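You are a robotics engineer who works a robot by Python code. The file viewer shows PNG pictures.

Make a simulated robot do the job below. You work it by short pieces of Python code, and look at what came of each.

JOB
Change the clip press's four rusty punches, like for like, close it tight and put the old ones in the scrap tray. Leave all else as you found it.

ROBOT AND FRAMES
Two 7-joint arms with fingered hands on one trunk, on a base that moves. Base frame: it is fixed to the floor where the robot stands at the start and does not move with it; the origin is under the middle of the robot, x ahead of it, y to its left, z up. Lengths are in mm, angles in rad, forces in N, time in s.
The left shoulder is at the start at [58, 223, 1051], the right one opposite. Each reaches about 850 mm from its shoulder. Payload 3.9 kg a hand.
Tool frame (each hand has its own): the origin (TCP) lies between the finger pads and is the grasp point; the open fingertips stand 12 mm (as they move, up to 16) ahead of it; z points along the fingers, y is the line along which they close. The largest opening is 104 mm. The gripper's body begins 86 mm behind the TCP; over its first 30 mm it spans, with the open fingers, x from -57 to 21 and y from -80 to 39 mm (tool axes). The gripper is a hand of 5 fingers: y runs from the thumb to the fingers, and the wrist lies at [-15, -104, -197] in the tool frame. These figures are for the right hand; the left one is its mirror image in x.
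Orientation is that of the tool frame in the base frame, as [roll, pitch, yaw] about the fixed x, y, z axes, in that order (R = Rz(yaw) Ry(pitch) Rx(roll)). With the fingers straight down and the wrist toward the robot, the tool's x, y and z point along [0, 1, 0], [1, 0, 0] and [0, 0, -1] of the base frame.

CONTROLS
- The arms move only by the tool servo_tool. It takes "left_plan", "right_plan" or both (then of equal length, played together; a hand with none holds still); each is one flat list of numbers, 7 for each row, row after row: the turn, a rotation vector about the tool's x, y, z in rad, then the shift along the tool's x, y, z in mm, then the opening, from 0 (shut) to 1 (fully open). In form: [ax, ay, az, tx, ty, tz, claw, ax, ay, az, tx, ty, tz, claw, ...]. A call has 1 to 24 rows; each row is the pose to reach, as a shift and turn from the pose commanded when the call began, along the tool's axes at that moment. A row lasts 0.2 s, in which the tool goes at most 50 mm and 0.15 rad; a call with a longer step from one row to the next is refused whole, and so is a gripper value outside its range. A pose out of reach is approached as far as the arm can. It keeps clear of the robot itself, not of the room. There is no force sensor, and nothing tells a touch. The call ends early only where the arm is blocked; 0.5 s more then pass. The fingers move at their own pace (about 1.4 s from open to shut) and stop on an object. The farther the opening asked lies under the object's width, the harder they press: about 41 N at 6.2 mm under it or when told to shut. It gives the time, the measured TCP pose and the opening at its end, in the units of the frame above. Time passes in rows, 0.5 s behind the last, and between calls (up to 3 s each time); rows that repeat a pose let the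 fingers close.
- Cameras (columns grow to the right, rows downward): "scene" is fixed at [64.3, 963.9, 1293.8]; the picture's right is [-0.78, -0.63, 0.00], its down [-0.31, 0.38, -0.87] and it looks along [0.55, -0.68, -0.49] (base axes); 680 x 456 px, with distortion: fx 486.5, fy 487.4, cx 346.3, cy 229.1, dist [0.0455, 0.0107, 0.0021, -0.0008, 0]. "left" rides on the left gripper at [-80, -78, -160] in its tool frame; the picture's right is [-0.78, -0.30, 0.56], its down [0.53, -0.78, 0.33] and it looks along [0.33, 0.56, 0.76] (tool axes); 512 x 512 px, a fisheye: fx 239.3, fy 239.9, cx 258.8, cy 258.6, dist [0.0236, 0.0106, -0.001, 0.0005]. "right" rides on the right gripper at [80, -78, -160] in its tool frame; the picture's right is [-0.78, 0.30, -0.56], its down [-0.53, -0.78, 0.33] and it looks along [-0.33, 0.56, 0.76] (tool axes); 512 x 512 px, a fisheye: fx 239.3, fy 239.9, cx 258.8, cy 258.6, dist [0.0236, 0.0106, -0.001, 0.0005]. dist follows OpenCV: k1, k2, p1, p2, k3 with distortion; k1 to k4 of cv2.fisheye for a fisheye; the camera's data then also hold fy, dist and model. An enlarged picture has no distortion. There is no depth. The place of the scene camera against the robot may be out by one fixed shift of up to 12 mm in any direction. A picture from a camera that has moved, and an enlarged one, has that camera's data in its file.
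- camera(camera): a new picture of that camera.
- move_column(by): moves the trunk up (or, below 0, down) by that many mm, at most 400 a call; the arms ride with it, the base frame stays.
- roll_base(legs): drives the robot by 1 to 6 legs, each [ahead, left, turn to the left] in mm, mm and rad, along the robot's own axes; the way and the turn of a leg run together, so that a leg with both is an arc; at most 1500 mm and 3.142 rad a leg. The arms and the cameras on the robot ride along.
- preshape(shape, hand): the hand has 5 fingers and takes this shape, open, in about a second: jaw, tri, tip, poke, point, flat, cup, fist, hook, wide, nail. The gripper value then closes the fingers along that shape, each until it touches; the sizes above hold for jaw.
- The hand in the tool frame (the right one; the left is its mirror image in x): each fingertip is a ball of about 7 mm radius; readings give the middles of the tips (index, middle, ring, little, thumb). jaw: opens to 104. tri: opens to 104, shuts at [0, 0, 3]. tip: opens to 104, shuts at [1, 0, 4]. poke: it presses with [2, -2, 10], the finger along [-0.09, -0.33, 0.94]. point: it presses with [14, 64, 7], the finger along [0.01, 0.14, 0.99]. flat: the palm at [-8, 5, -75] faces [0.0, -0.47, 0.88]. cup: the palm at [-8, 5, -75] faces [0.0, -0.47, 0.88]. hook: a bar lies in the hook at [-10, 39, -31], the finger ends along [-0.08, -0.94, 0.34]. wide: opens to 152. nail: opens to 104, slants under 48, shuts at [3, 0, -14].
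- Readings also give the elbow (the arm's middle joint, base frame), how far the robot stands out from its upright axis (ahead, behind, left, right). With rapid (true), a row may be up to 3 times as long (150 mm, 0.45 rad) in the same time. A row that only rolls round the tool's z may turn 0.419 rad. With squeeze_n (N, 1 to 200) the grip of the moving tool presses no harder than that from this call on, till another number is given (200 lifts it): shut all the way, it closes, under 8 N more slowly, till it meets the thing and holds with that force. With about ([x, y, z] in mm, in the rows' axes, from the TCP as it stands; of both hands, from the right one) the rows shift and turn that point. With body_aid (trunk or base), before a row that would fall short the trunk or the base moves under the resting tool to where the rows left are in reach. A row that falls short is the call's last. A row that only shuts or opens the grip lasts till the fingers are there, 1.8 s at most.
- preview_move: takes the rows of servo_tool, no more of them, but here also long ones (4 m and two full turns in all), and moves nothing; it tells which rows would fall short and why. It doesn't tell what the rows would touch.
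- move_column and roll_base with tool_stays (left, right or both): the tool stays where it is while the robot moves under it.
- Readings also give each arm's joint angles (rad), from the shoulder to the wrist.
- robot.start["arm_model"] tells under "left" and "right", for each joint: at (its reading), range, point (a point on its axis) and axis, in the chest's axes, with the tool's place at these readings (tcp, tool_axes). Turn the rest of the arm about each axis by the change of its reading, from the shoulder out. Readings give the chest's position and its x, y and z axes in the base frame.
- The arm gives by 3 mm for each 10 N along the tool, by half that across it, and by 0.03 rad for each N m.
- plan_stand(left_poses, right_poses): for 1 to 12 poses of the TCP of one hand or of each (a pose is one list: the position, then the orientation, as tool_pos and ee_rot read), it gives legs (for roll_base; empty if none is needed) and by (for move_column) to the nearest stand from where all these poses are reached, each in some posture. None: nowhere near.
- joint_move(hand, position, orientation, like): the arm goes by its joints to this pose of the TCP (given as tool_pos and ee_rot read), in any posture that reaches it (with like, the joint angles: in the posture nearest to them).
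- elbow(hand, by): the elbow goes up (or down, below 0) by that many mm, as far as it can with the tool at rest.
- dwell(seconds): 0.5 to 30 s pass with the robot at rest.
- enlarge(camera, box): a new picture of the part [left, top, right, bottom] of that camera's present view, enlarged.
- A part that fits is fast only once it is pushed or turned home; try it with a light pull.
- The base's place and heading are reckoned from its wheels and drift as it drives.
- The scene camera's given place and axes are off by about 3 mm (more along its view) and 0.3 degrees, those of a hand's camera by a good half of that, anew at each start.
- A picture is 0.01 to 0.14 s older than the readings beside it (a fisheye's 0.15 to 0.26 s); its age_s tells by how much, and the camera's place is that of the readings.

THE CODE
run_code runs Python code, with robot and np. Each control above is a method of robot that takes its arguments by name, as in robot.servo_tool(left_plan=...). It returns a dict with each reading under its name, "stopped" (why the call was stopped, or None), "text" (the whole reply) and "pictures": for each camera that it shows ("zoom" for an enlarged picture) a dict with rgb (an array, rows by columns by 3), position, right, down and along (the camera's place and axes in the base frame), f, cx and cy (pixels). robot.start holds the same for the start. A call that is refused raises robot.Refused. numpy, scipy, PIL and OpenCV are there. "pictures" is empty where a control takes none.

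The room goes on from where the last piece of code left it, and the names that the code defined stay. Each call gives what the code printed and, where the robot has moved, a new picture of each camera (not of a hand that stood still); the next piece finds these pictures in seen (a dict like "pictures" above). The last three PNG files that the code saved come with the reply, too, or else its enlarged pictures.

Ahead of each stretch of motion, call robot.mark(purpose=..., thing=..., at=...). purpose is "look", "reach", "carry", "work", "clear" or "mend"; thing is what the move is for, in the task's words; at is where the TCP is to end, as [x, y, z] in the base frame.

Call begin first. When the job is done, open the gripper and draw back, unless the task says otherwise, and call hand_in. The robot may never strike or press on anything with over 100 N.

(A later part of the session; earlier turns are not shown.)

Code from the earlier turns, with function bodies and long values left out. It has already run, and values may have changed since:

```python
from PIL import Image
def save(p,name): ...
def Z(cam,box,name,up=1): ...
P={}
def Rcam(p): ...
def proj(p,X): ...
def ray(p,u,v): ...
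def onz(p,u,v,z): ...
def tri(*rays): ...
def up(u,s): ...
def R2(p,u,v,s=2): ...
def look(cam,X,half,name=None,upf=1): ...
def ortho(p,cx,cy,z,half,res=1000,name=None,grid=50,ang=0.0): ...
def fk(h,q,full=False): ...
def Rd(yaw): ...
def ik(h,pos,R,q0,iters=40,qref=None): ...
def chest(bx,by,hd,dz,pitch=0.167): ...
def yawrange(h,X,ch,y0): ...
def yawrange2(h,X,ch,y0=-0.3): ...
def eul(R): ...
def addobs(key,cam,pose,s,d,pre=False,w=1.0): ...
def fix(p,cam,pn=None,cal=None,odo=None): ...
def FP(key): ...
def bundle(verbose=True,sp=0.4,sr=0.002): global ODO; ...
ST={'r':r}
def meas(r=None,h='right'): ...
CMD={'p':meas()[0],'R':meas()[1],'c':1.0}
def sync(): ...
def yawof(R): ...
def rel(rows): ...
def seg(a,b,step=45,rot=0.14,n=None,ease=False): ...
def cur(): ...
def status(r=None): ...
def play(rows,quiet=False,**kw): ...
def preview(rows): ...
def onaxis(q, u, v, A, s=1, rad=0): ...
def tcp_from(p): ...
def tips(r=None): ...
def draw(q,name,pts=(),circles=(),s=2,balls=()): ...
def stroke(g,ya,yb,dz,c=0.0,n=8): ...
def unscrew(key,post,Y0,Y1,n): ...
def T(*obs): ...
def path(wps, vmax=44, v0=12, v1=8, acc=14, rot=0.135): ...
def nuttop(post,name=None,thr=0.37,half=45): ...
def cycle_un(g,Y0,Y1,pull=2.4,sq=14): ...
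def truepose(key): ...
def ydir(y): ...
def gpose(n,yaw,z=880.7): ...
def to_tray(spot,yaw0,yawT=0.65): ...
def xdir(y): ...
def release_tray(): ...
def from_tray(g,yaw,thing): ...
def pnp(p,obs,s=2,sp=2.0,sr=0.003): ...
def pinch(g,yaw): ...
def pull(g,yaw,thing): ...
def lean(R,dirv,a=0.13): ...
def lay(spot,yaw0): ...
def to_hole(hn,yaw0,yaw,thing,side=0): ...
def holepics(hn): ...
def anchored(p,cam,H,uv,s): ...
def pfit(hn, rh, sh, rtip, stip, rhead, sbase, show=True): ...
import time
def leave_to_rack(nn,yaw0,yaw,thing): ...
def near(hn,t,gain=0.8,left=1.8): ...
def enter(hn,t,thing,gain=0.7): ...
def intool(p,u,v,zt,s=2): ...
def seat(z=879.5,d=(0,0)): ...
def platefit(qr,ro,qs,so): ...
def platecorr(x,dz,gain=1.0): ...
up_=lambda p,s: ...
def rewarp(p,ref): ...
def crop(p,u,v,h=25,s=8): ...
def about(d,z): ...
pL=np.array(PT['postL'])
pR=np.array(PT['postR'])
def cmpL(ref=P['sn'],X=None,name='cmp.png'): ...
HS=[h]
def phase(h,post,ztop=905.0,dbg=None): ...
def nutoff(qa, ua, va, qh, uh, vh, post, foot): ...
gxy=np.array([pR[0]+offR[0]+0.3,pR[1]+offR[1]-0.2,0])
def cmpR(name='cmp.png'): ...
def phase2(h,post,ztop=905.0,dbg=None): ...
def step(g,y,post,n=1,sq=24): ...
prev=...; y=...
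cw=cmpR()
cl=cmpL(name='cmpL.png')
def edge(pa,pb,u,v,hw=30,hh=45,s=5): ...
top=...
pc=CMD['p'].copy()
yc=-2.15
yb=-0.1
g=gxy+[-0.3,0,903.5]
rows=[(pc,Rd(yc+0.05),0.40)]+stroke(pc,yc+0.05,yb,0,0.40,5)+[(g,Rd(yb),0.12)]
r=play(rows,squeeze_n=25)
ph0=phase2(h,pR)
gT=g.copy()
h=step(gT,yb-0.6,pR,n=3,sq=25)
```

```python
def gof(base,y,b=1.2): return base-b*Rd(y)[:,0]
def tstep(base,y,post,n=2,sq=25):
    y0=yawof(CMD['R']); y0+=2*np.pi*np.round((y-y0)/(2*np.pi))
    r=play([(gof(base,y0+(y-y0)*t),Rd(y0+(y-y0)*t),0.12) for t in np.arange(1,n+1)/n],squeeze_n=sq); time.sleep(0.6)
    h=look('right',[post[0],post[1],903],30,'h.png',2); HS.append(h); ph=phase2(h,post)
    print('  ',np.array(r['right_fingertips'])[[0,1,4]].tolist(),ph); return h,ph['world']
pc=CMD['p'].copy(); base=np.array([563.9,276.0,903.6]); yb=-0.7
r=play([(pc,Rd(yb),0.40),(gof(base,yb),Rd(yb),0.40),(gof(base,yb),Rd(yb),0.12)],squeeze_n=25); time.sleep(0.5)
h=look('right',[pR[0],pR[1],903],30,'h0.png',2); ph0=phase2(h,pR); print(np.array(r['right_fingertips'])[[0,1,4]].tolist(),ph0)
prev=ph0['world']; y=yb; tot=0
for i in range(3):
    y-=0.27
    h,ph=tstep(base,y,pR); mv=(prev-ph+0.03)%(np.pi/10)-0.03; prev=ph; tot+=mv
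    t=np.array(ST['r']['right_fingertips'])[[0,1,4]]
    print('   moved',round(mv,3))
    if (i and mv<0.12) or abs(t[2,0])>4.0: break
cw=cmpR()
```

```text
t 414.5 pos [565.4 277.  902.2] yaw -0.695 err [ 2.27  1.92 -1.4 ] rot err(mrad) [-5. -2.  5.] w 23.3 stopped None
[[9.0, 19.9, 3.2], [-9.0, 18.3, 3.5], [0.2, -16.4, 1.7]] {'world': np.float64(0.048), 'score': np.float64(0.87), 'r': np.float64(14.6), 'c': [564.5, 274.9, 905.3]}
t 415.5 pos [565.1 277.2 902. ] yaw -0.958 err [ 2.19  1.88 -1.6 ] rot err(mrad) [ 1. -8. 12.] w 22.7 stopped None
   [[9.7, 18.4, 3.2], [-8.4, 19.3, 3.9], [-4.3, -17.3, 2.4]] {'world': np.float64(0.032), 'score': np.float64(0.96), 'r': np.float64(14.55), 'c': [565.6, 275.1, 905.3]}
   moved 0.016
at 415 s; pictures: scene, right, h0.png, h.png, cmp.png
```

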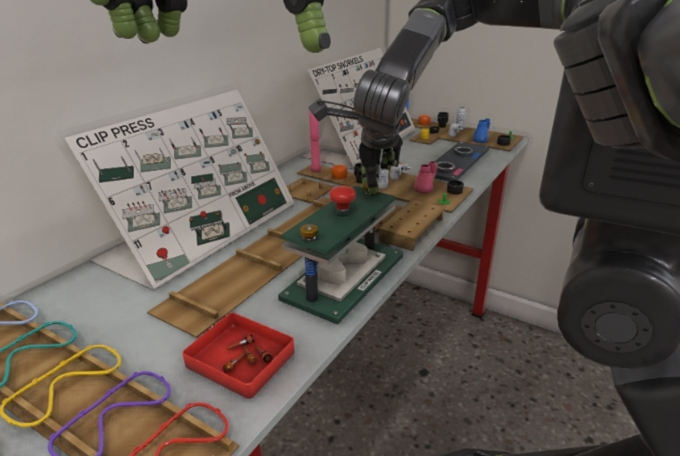

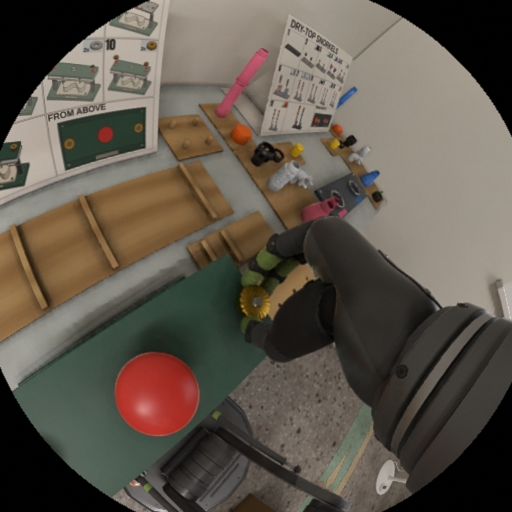

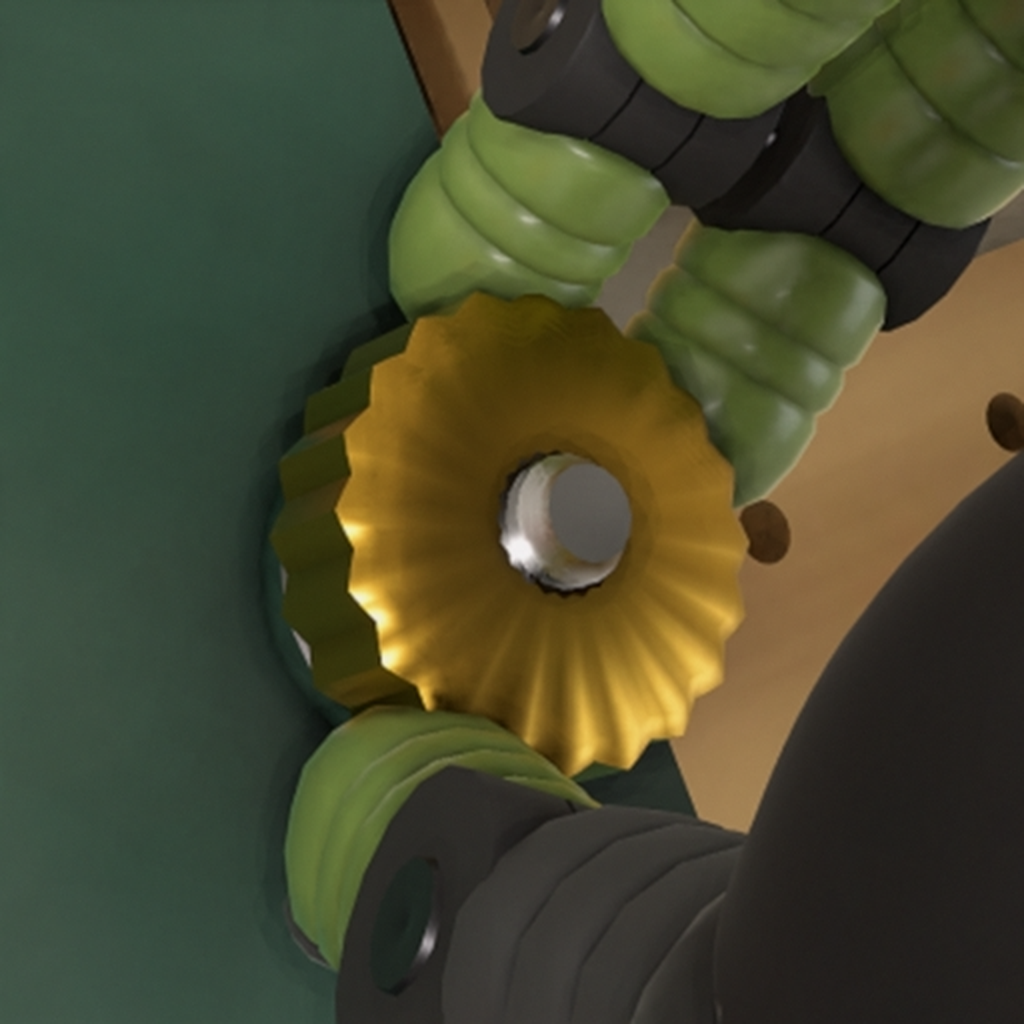

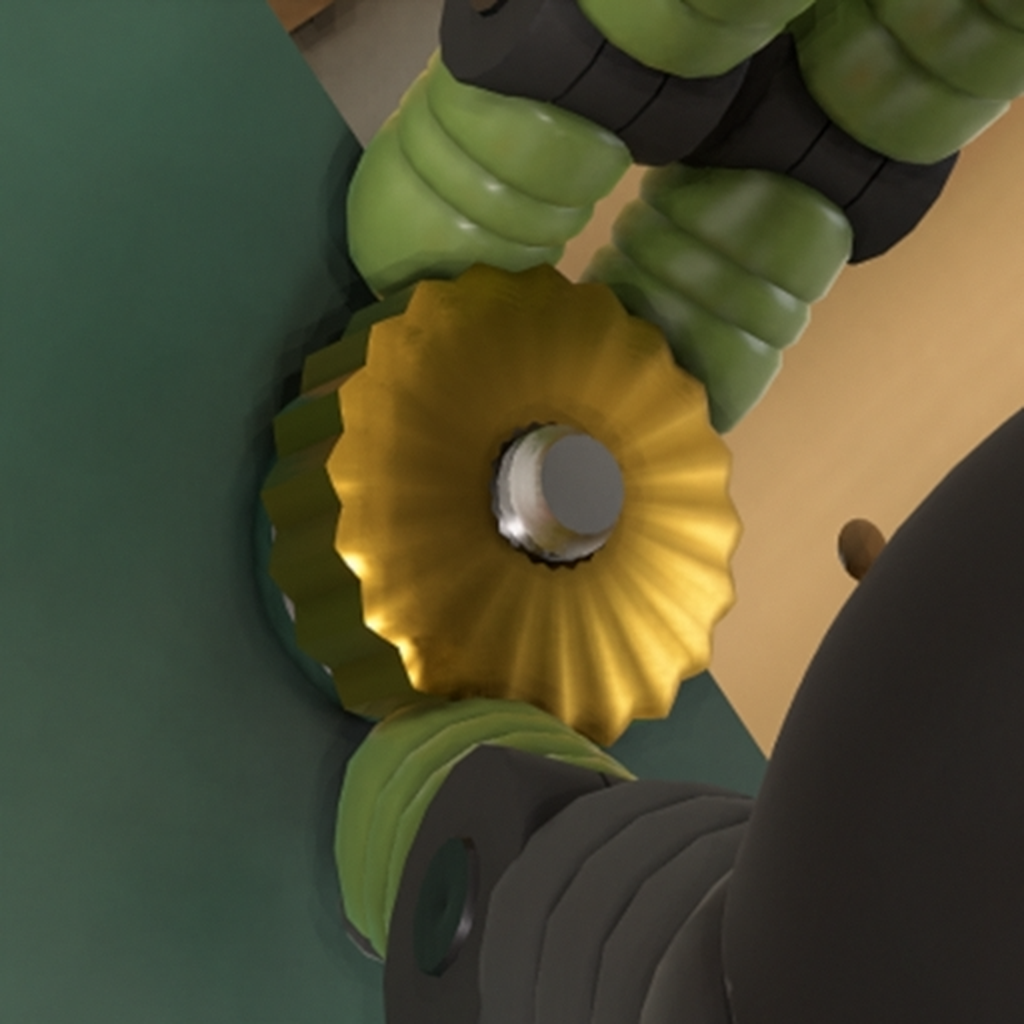

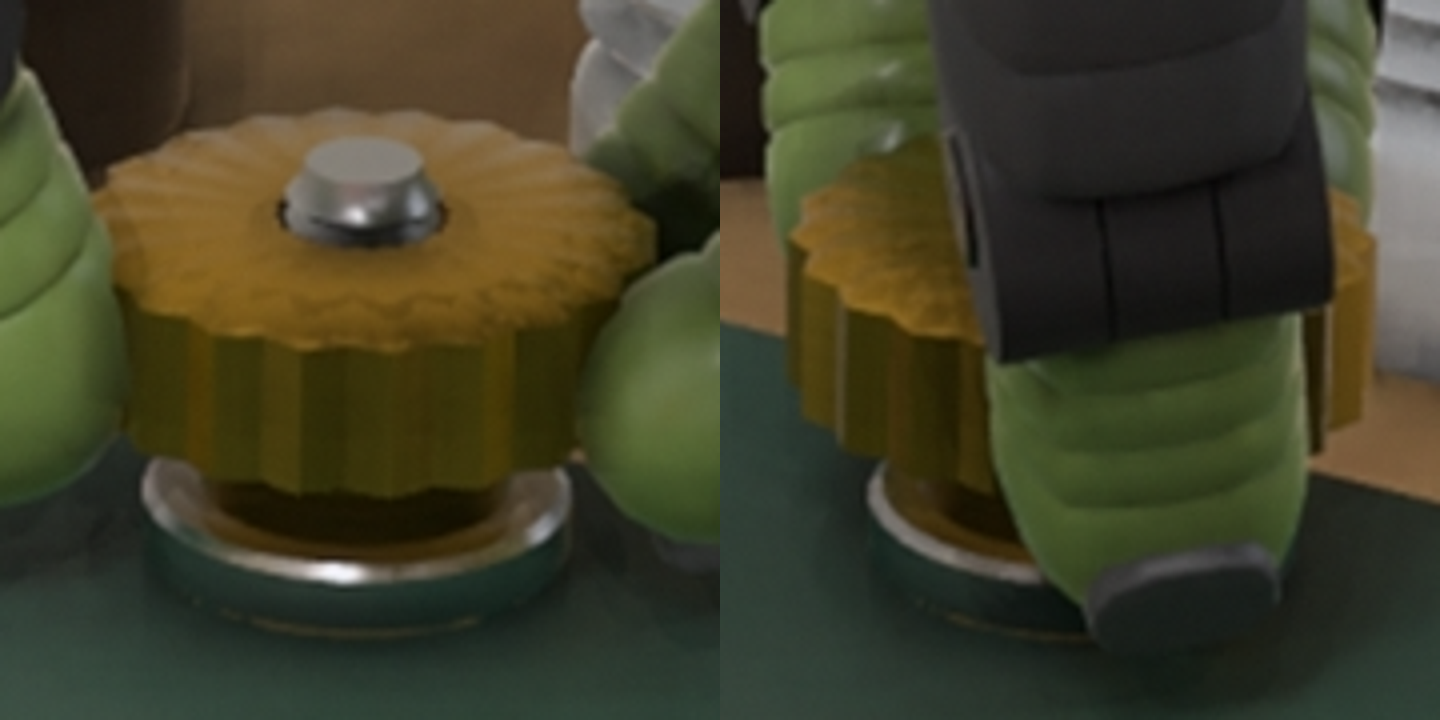

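```python
pc=CMD['p'].copy(); yc=-0.97
robot.mark(purpose='clear',thing='thumb nut',at=[pc[0],pc[1],940])
r=play([(pc,Rd(yc),0.42),(pc+[0,0,10],Rd(yc+0.02),0.42),(pc+[0,0,30],Rd(yc+0.1),0.42)],quiet=True)
baseL=np.array([pL[0]-0.3,pL[1]-0.8,903.8]); yb=0.55; gl=gof(baseL,yb,0.6)
robot.mark(purpose='reach',thing='thumb nut',at=list(gl))
rows=path([([561,295,965],-0.6,0.42),([553,378,980],-0.05,0.42),([542,462,962],0.42,0.42),(gl+[0,0,26],yb,0.42),(gl,yb,0.42)],v0=24,v1=5)
print(len(rows)); print(preview(rows))
r=play(rows); time.sleep(0.8)
h=look('right',[pL[0],pL[1],903],40,'h.png',2)
cl=cmpL()
```

```text
14
every row is in reach
right fingertips at the last pose, as now bent (base frame): [[560.0, 502.0, 899.0], [569.0, 486.0, 899.0], [547.0, 454.0, 958.0], [552.0, 444.0, 964.0], [515.0, 462.0, 900.0]]
t 420.9 pos [538.9 480.  903.3] yaw 0.553 err [-1.38  2.57 -0.5 ] rot err(mrad) [-3. -5.  3.] w 43.5 stopped None
at 421 s; pictures: scene, right, h.png, cmp.png
```

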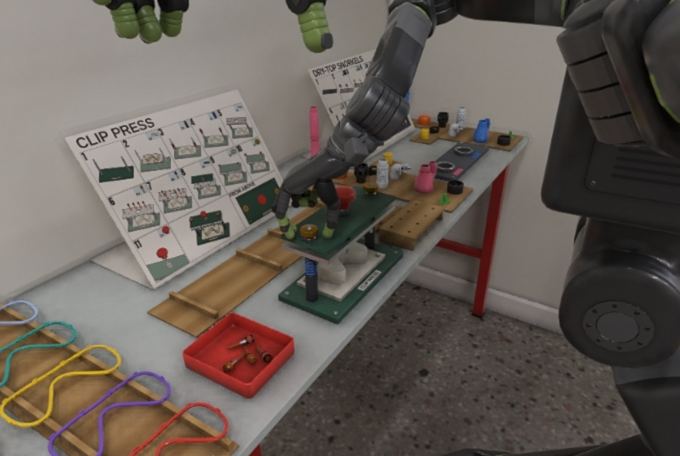

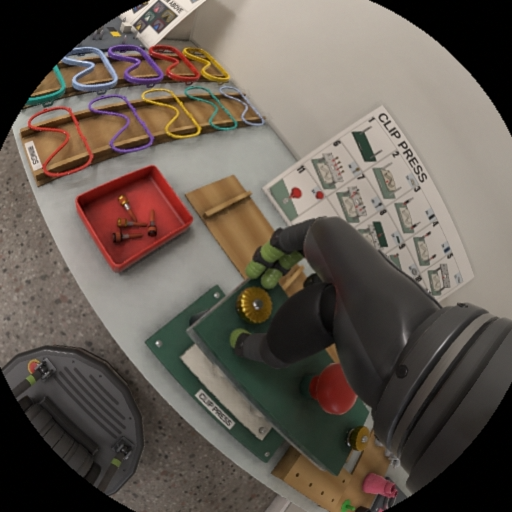

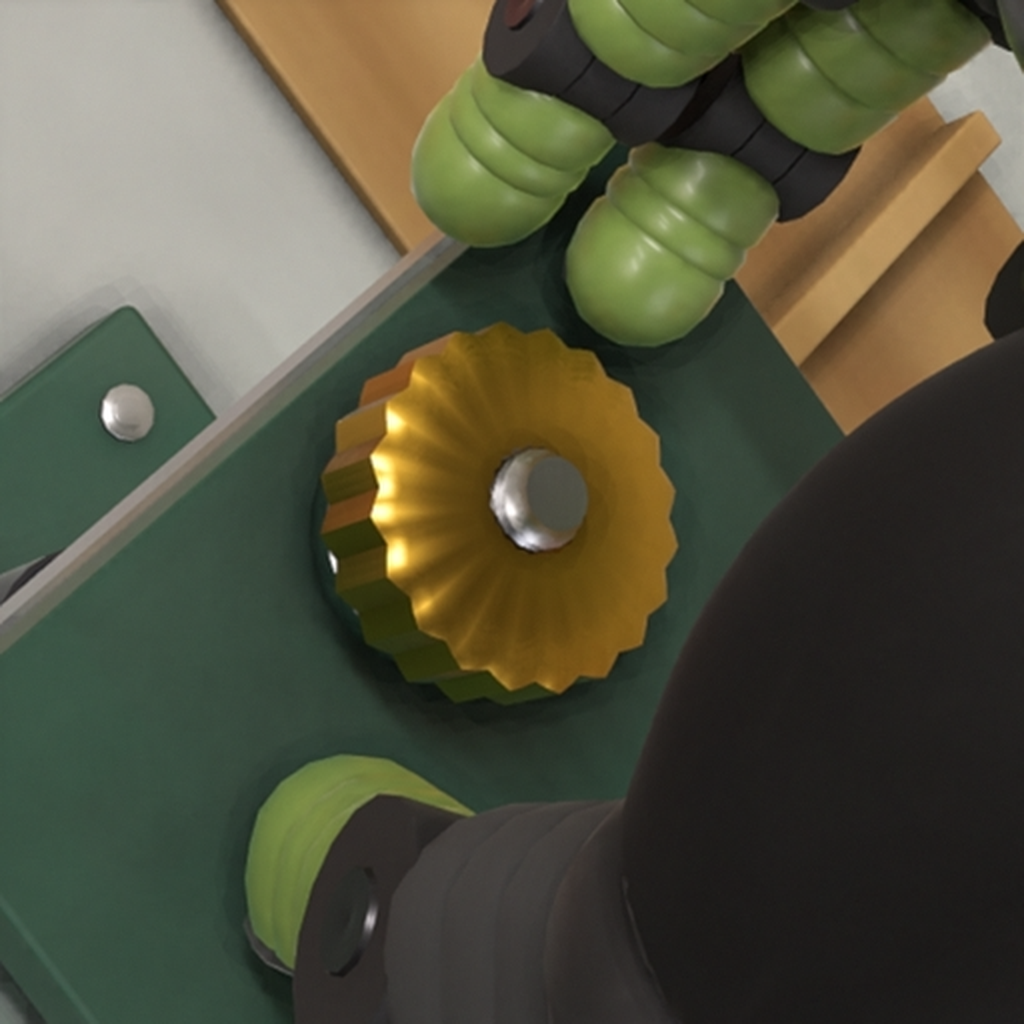

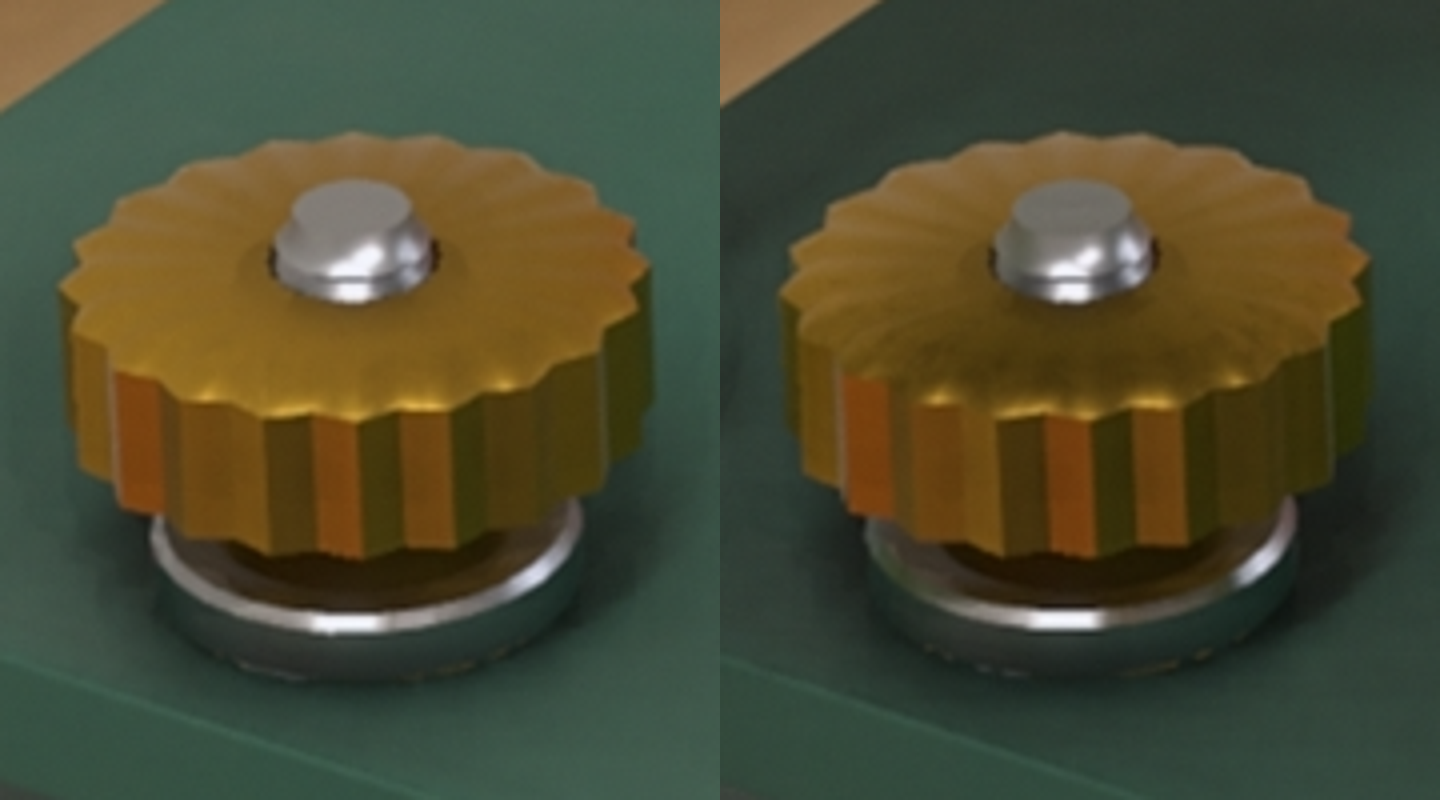

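```python
t=intool(h,531,503,-2.0); print('nut in tool',t)
robot.mark(purpose='work',thing='thumb nut',at=list(baseL))
d=CMD['R']@np.array([t[0]-0.3,t[1],0]); print(d)
baseL2=baseL+0.6*d; baseL2[2]=903.7
gof=lambda base,y,b=0.6: base-b*Rd(y)[:,0]
r=play([(gof(baseL2,yb),Rd(yb),0.42),(gof(baseL2,yb),Rd(yb),0.12)],squeeze_n=25); time.sleep(0.5)
h=look('right',[pL[0],pL[1],903],30,'h0.png',2); ph0=phase2(h,pL); print(np.array(r['right_fingertips'])[[0,1,4]].tolist(),ph0)
prev=ph0['world']; y=yb; tot=0
for i in range(7):
    y-=0.27
    h,ph=tstep(baseL2,y,pL); mv=(prev-ph+0.02)%(np.pi/10)-0.02; prev=ph; tot+=mv
    t=np.array(ST['r']['right_fingertips'])[[0,1,4]]
    print('   moved',round(mv,3),'total',round(tot,2))
    if (i and mv<0.10) or abs(t[2,0])>4.0: break
cl=cmpL()
```

```text
nut in tool [-1.83 -0.63 -2.  ]
[ 0.58 -2.15  0.  ]
t 422.3 pos [539.8 476.6 902.2] yaw 0.553 err [-0.83  0.45 -1.5 ] rot err(mrad) [-3. -5.  3.] w 21.4 stopped None
[[8.4, 18.2, 4.3], [-9.8, 17.1, 2.9], [-0.2, -17.7, 1.5]] {'world': np.float64(0.168), 'score': np.float64(0.96), 'r': np.float64(14.95), 'c': [541.0, 478.4, 905.3]}
t 423.3 pos [539.1 479.4 901.9] yaw 0.287 err [-1.38  3.32 -1.8 ] rot err(mrad) [-1. -3.  7.] w 19.7 stopped None
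   [[9.0, 16.3, 2.9], [-8.0, 18.0, 4.4], [-5.2, -18.2, 2.3]] {'world': np.float64(0.156), 'score': np.float64(0.98), 'r': np.float64(14.75), 'c': [541.0, 478.0, 905.3]}
   moved 0.012 total 0.01
at 423 s; pictures: scene, right, h0.png, h.png, cmp.png
```

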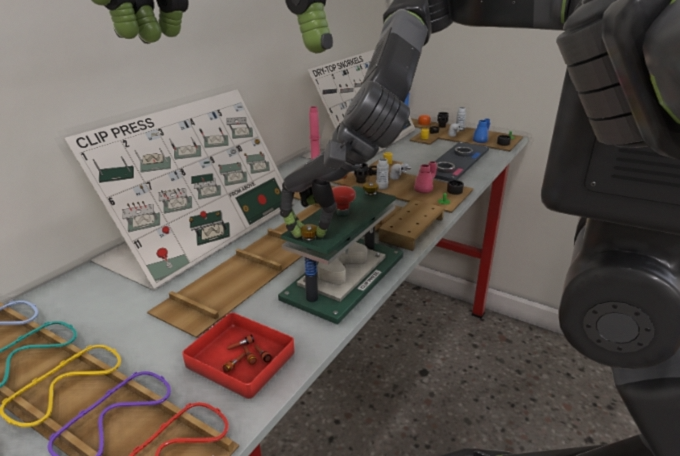

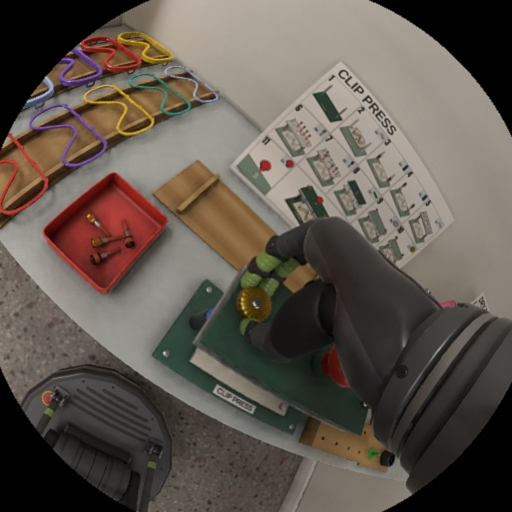

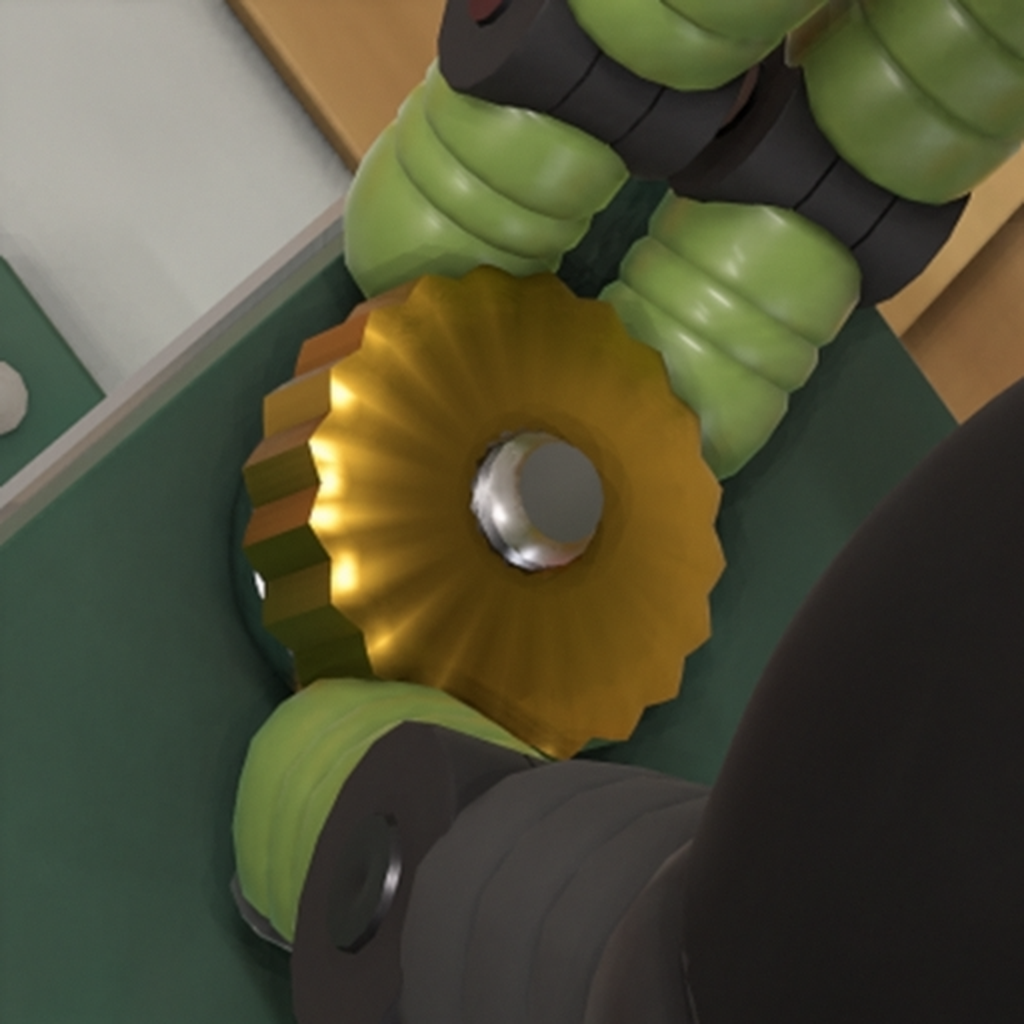

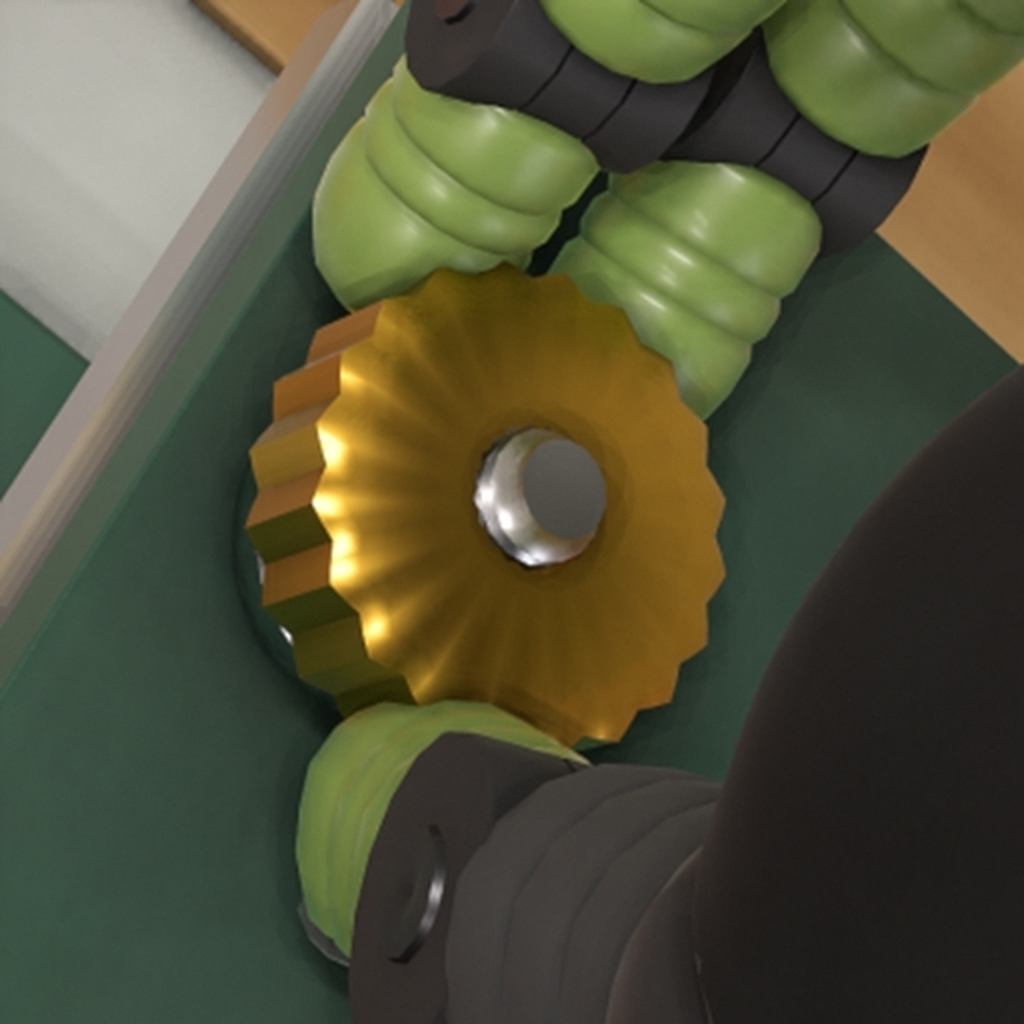

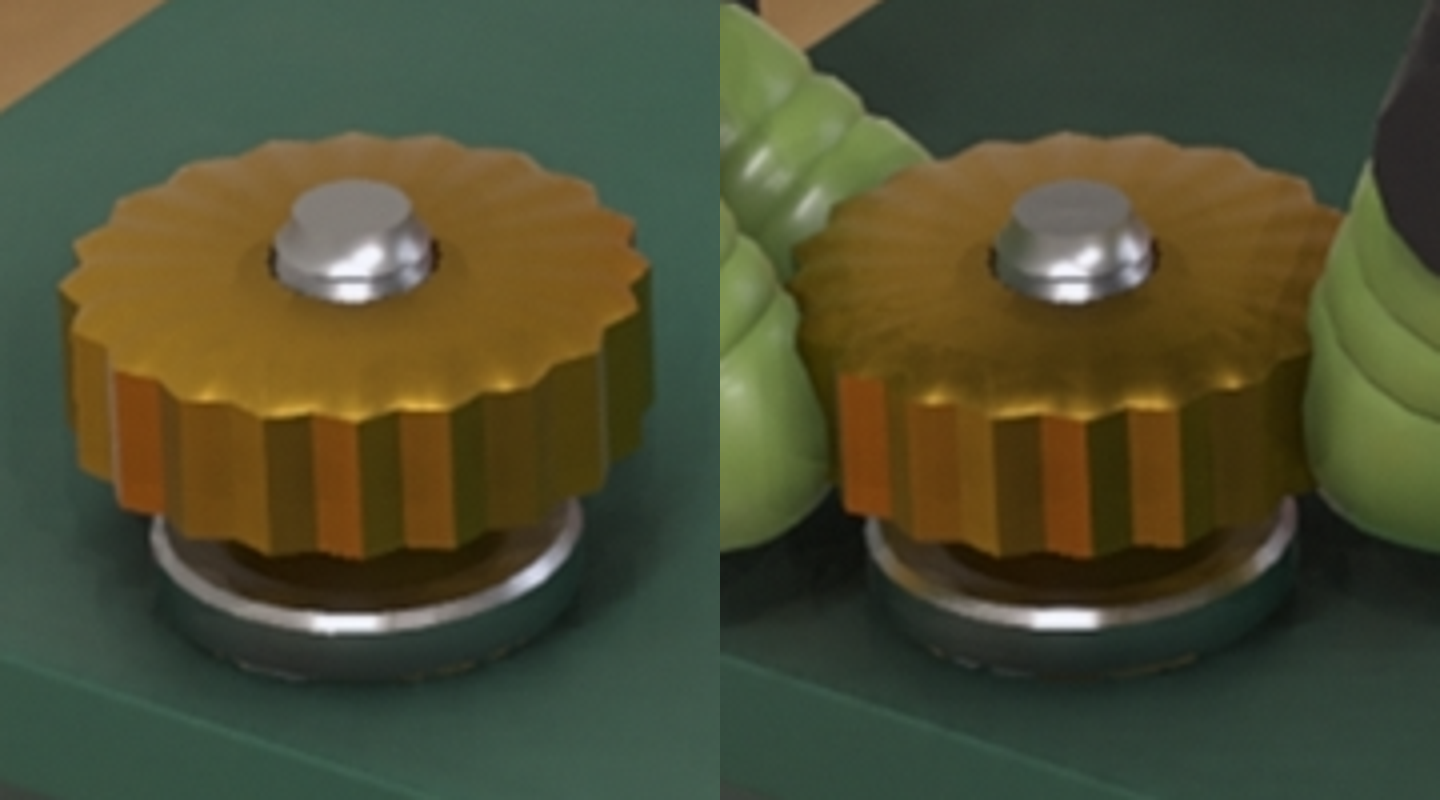

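```python
y-=0.17
h,ph=tstep(baseL2,y,pL); mv=(prev-ph+0.02)%(np.pi/10)-0.02; prev=ph; tot+=mv; print('moved',round(mv,3))
cl=cmpL()
```

```text
t 424.1 pos [539.4 478.9 902. ] yaw 0.122 err [-0.98  2.84 -1.7 ] rot err(mrad) [ 2. -9. 12.] w 19.6 stopped None
   [[10.1, 16.5, 3.7], [-8.0, 18.0, 4.4], [-3.3, -18.7, 2.7]] {'world': np.float64(0.012), 'score': np.float64(0.98), 'r': np.float64(14.85), 'c': [540.6, 479.1, 905.3]}
moved 0.144
at 424 s; pictures: scene, right, h.png, cmp.png
```

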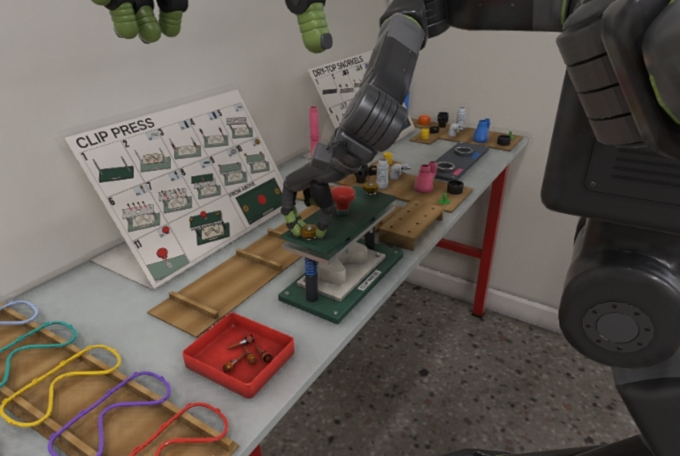

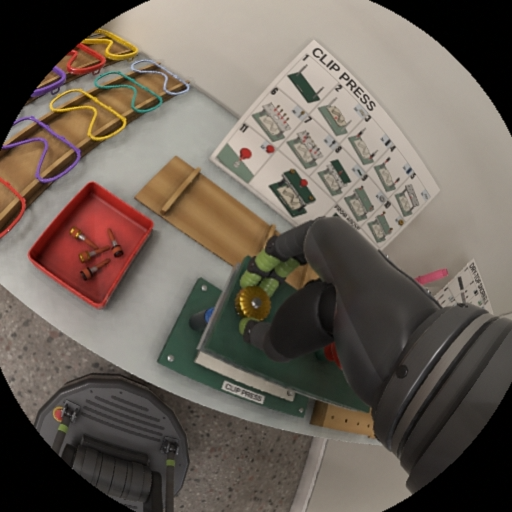

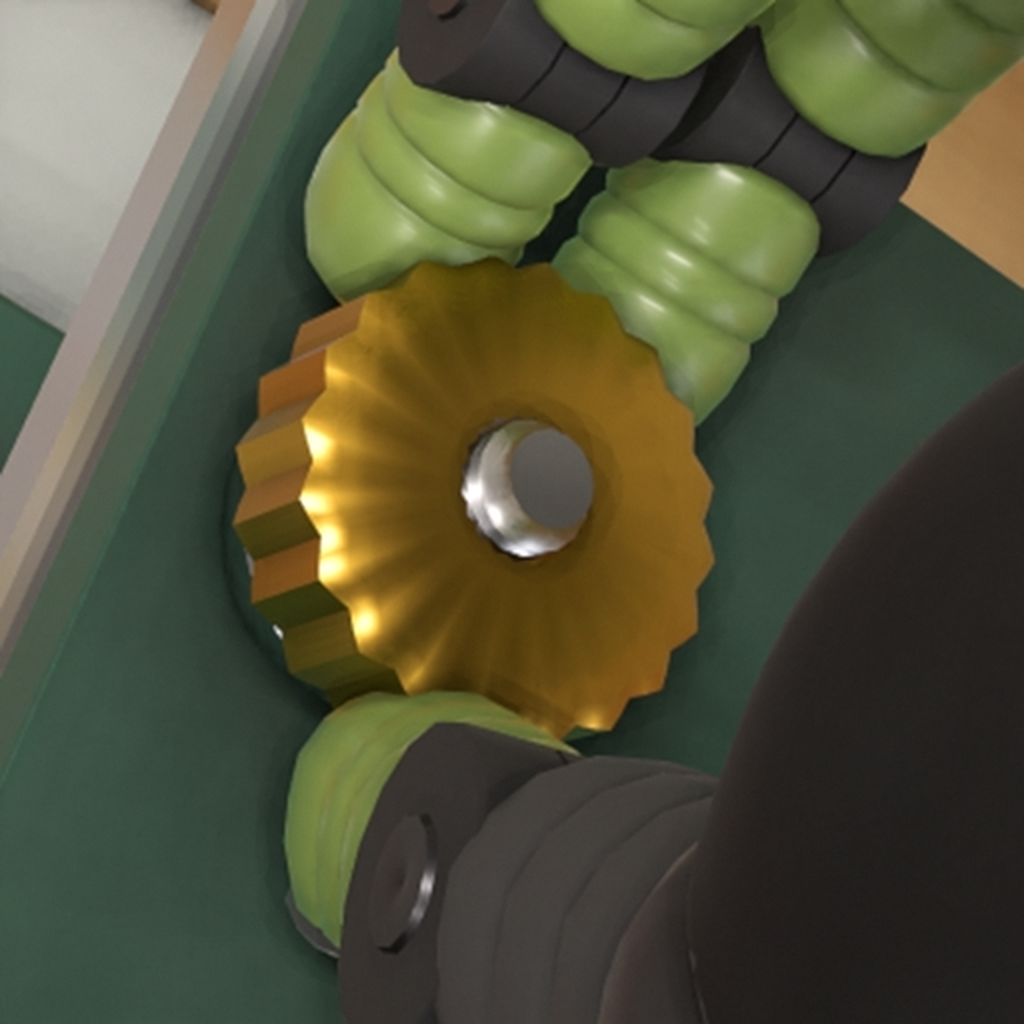

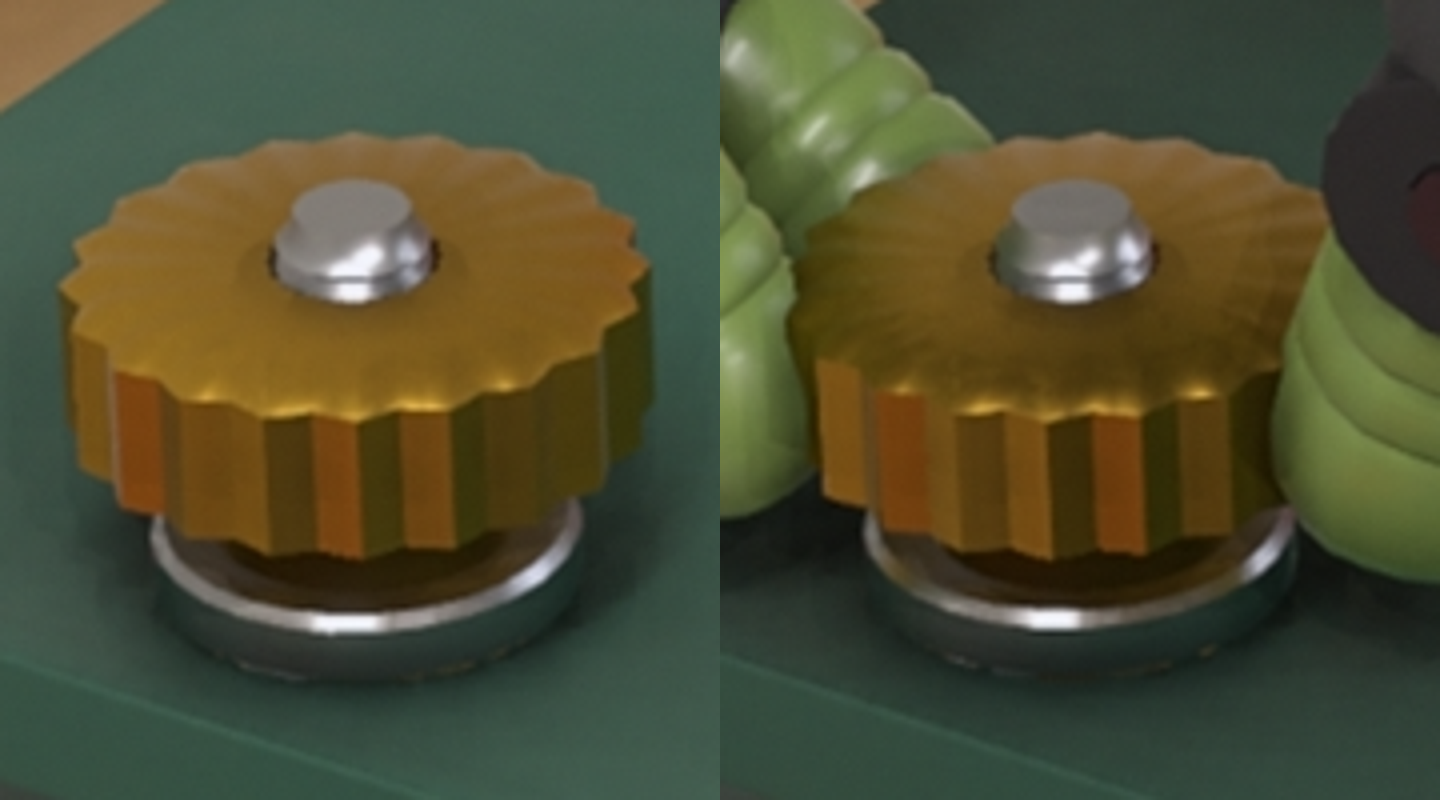

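```python
for i in range(5):
    y-=0.25
    h,ph=tstep(baseL2,y,pL); mv=(prev-ph+0.02)%(np.pi/10)-0.02; prev=ph; tot+=mv
    t=np.array(ST['r']['right_fingertips'])[[0,1,4]]
    print('   moved',round(mv,3),'total',round(tot,2))
    if mv<0.10 or abs(t[2,0])>7.0: break
cl=cmpL()
```

```text
t 424.8 pos [538.8 478.6 902.8] yaw -0.126 err [-1.43  2.54 -0.9 ] rot err(mrad) [-2. -4. 14.] w 19.4 stopped None
   [[9.2, 17.1, 4.2], [-8.0, 18.0, 4.4], [-2.3, -17.1, 1.7]] {'world': np.float64(0.06), 'score': np.float64(0.98), 'r': np.float64(14.9), 'c': [540.9, 477.9, 905.3]}
   moved 0.266 total 0.42
t 425.5 pos [538.8 478.5 902.8] yaw -0.373 err [-1.28  2.4  -0.9 ] rot err(mrad) [-3. -9. 17.] w 19.5 stopped None
   [[9.2, 17.1, 4.2], [-8.0, 18.0, 4.4], [-0.8, -18.4, 2.6]] {'world': np.float64(0.116), 'score': np.float64(0.97), 'r': np.float64(14.85), 'c': [541.5, 478.0, 905.3]}
   moved 0.258 total 0.68
t 426.3 pos [539.1 478.7 902.9] yaw -0.624 err [-0.85  2.52 -0.8 ] rot err(mrad) [ 4. -5. 16.] w 19.8 stopped None
   [[9.2, 17.1, 4.2], [-8.0, 18.0, 4.4], [0.1, -18.7, 2.1]] {'world': np.float64(0.216), 'score': np.float64(0.97), 'r': np.float64(14.85), 'c': [539.7, 478.1, 905.3]}
   moved 0.214 total 0.89
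t 427.1 pos [539.1 477.1 903.1] yaw -0.875 err [-0.75  0.82 -0.6 ] rot err(mrad) [-2. -5. 15.] w 19.7 stopped None
   [[8.0, 18.2, 4.2], [-7.4, 16.7, 3.0], [-0.4, -19.0, 3.5]] {'world': np.float64(0.072), 'score': np.float64(0.97), 'r': np.float64(14.65), 'c': [539.3, 479.5, 905.3]}
   moved 0.144 total 1.04
t 428.2 pos [538.9 477.2 902.9] yaw -1.129 err [-0.87  0.79 -0.8 ] rot err(mrad) [-1. -2. 11.] w 20.6 stopped None
   [[10.2, 16.7, 3.5], [-9.8, 16.0, 2.9], [5.2, -18.1, 3.5]] {'world': np.float64(0.076), 'score': np.float64(0.98), 'r': np.float64(14.55), 'c': [539.7, 480.6, 905.3]}
   moved -0.004 total 1.03
at 428 s; pictures: scene, right, h.png, cmp.png
```

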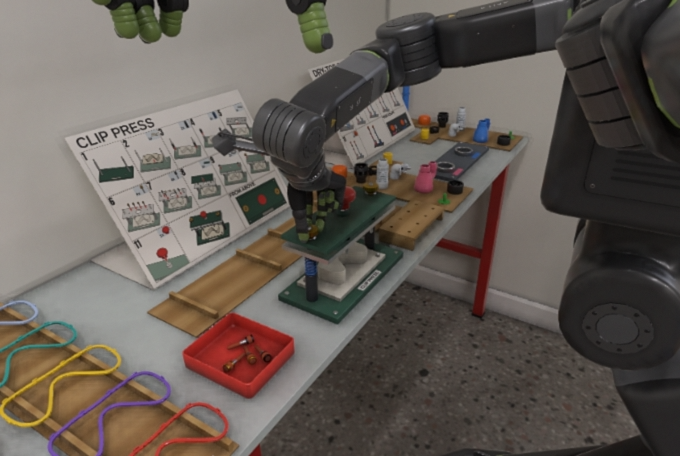

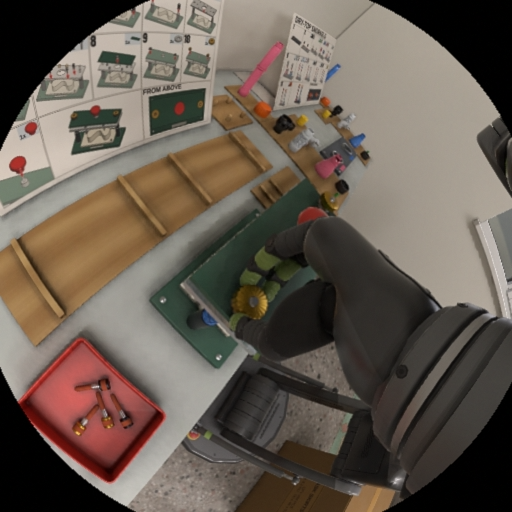

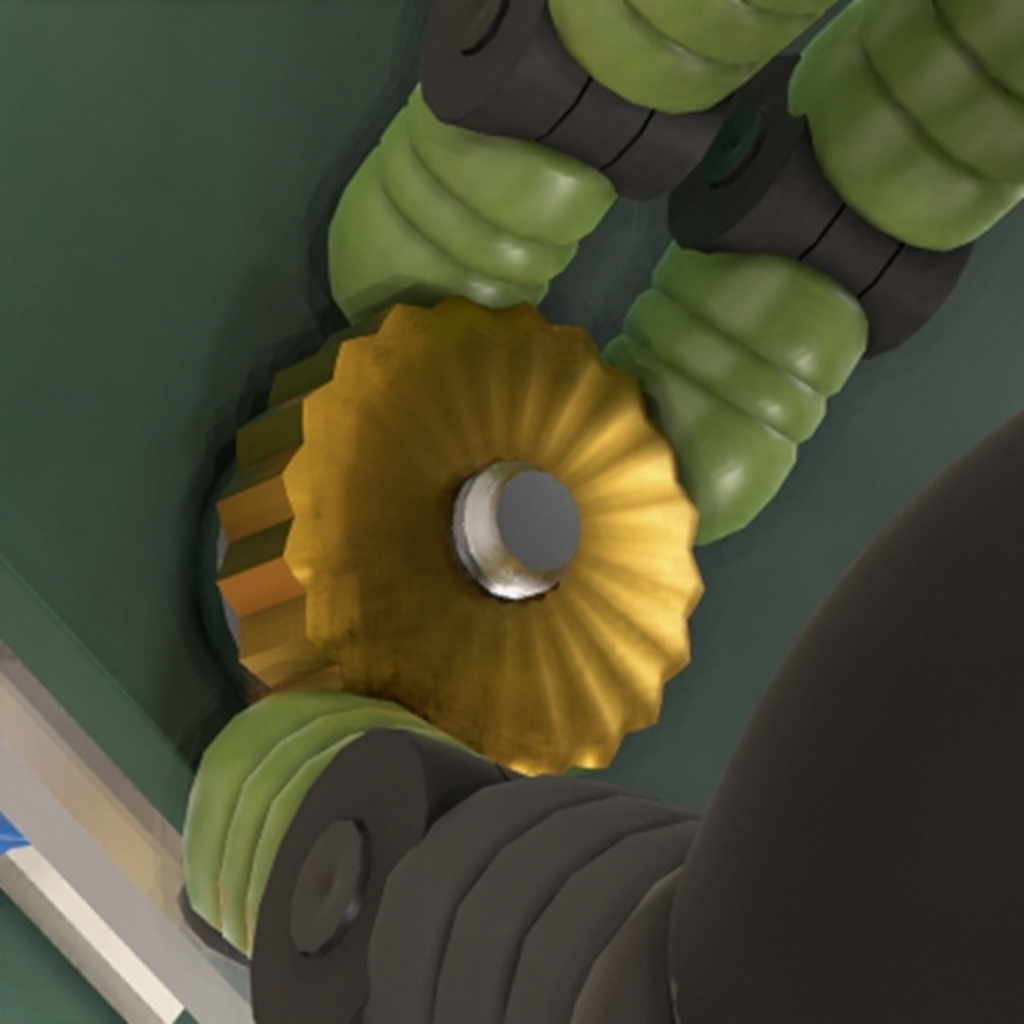

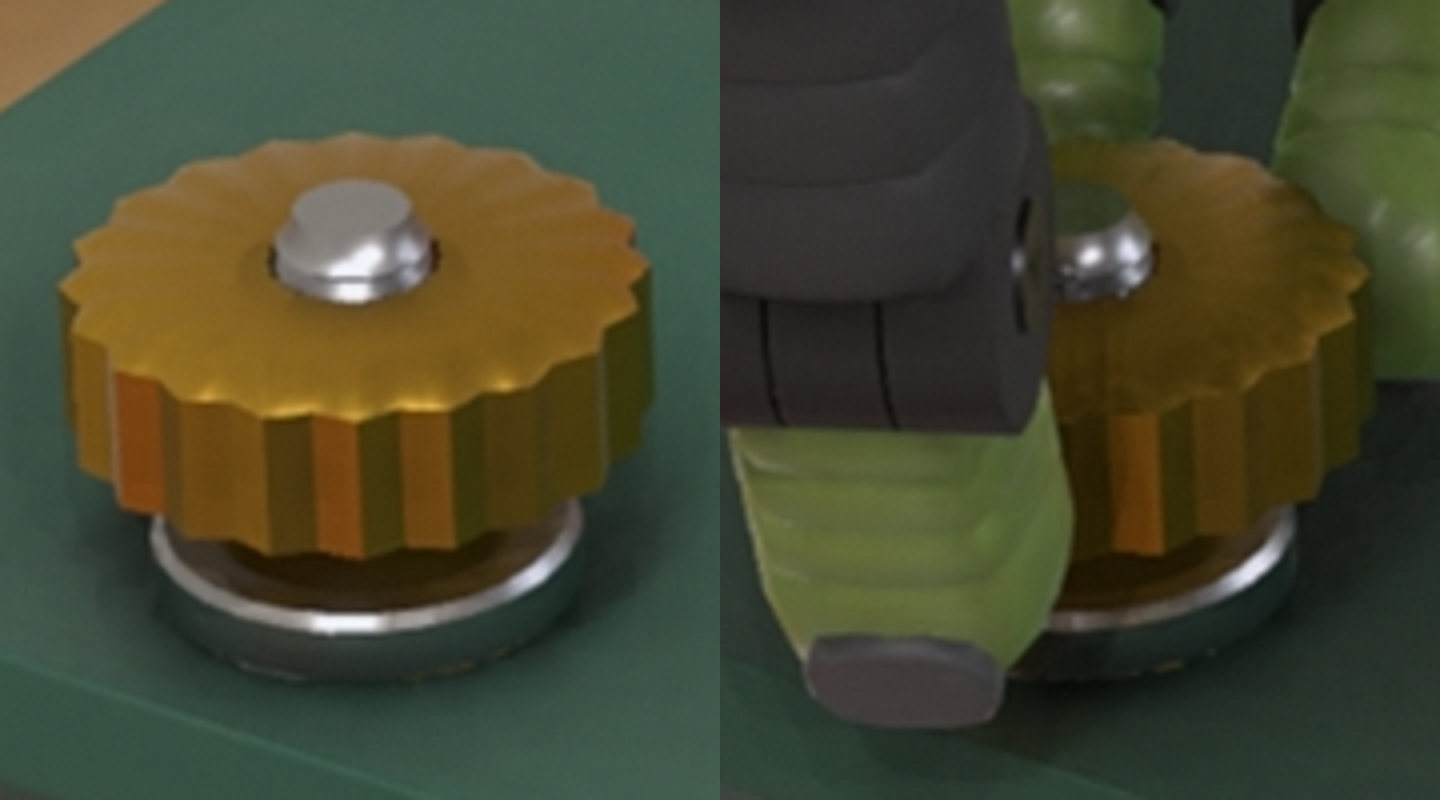

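```python
pc=CMD['p'].copy(); yc=y
end=np.array([505,400,1050.])
robot.mark(purpose='clear',thing='clip press',at=list(end))
r=play([(pc,Rd(yc),0.45),(pc+[0,0,10],Rd(yc+0.02),0.45),(pc+[0,0,32],Rd(yc+0.1),0.47)],quiet=True)
rows=path([([535,470,985],-0.8,0.65),([518,435,1035],-0.4,0.95),(end,-0.1,1.0)],v0=26)
print(preview(rows))
r=play(rows); time.sleep(1.5)
cl=cmpL(name='cmpL.png'); cw=cmpR('cmpR.png')
c=look('scene',[553,378,850],135,'c.png',1.6)
```

```text
every row is in reach
right fingertips at the last pose, as now bent (base frame): [[537.0, 407.0, 1045.0], [536.0, 389.0, 1046.0], [495.0, 376.0, 1104.0], [493.0, 364.0, 1111.0], [472.0, 404.0, 1046.0]]
t 432.5 pos [ 504.5  401.5 1048.5] yaw -0.093 err [-0.5  1.5 -1.5] rot err(mrad) [ 5. -4.  7.] w 98.4 stopped None
at 433 s; pictures: scene, right, cmpL.png, cmpR.png, c.png
```

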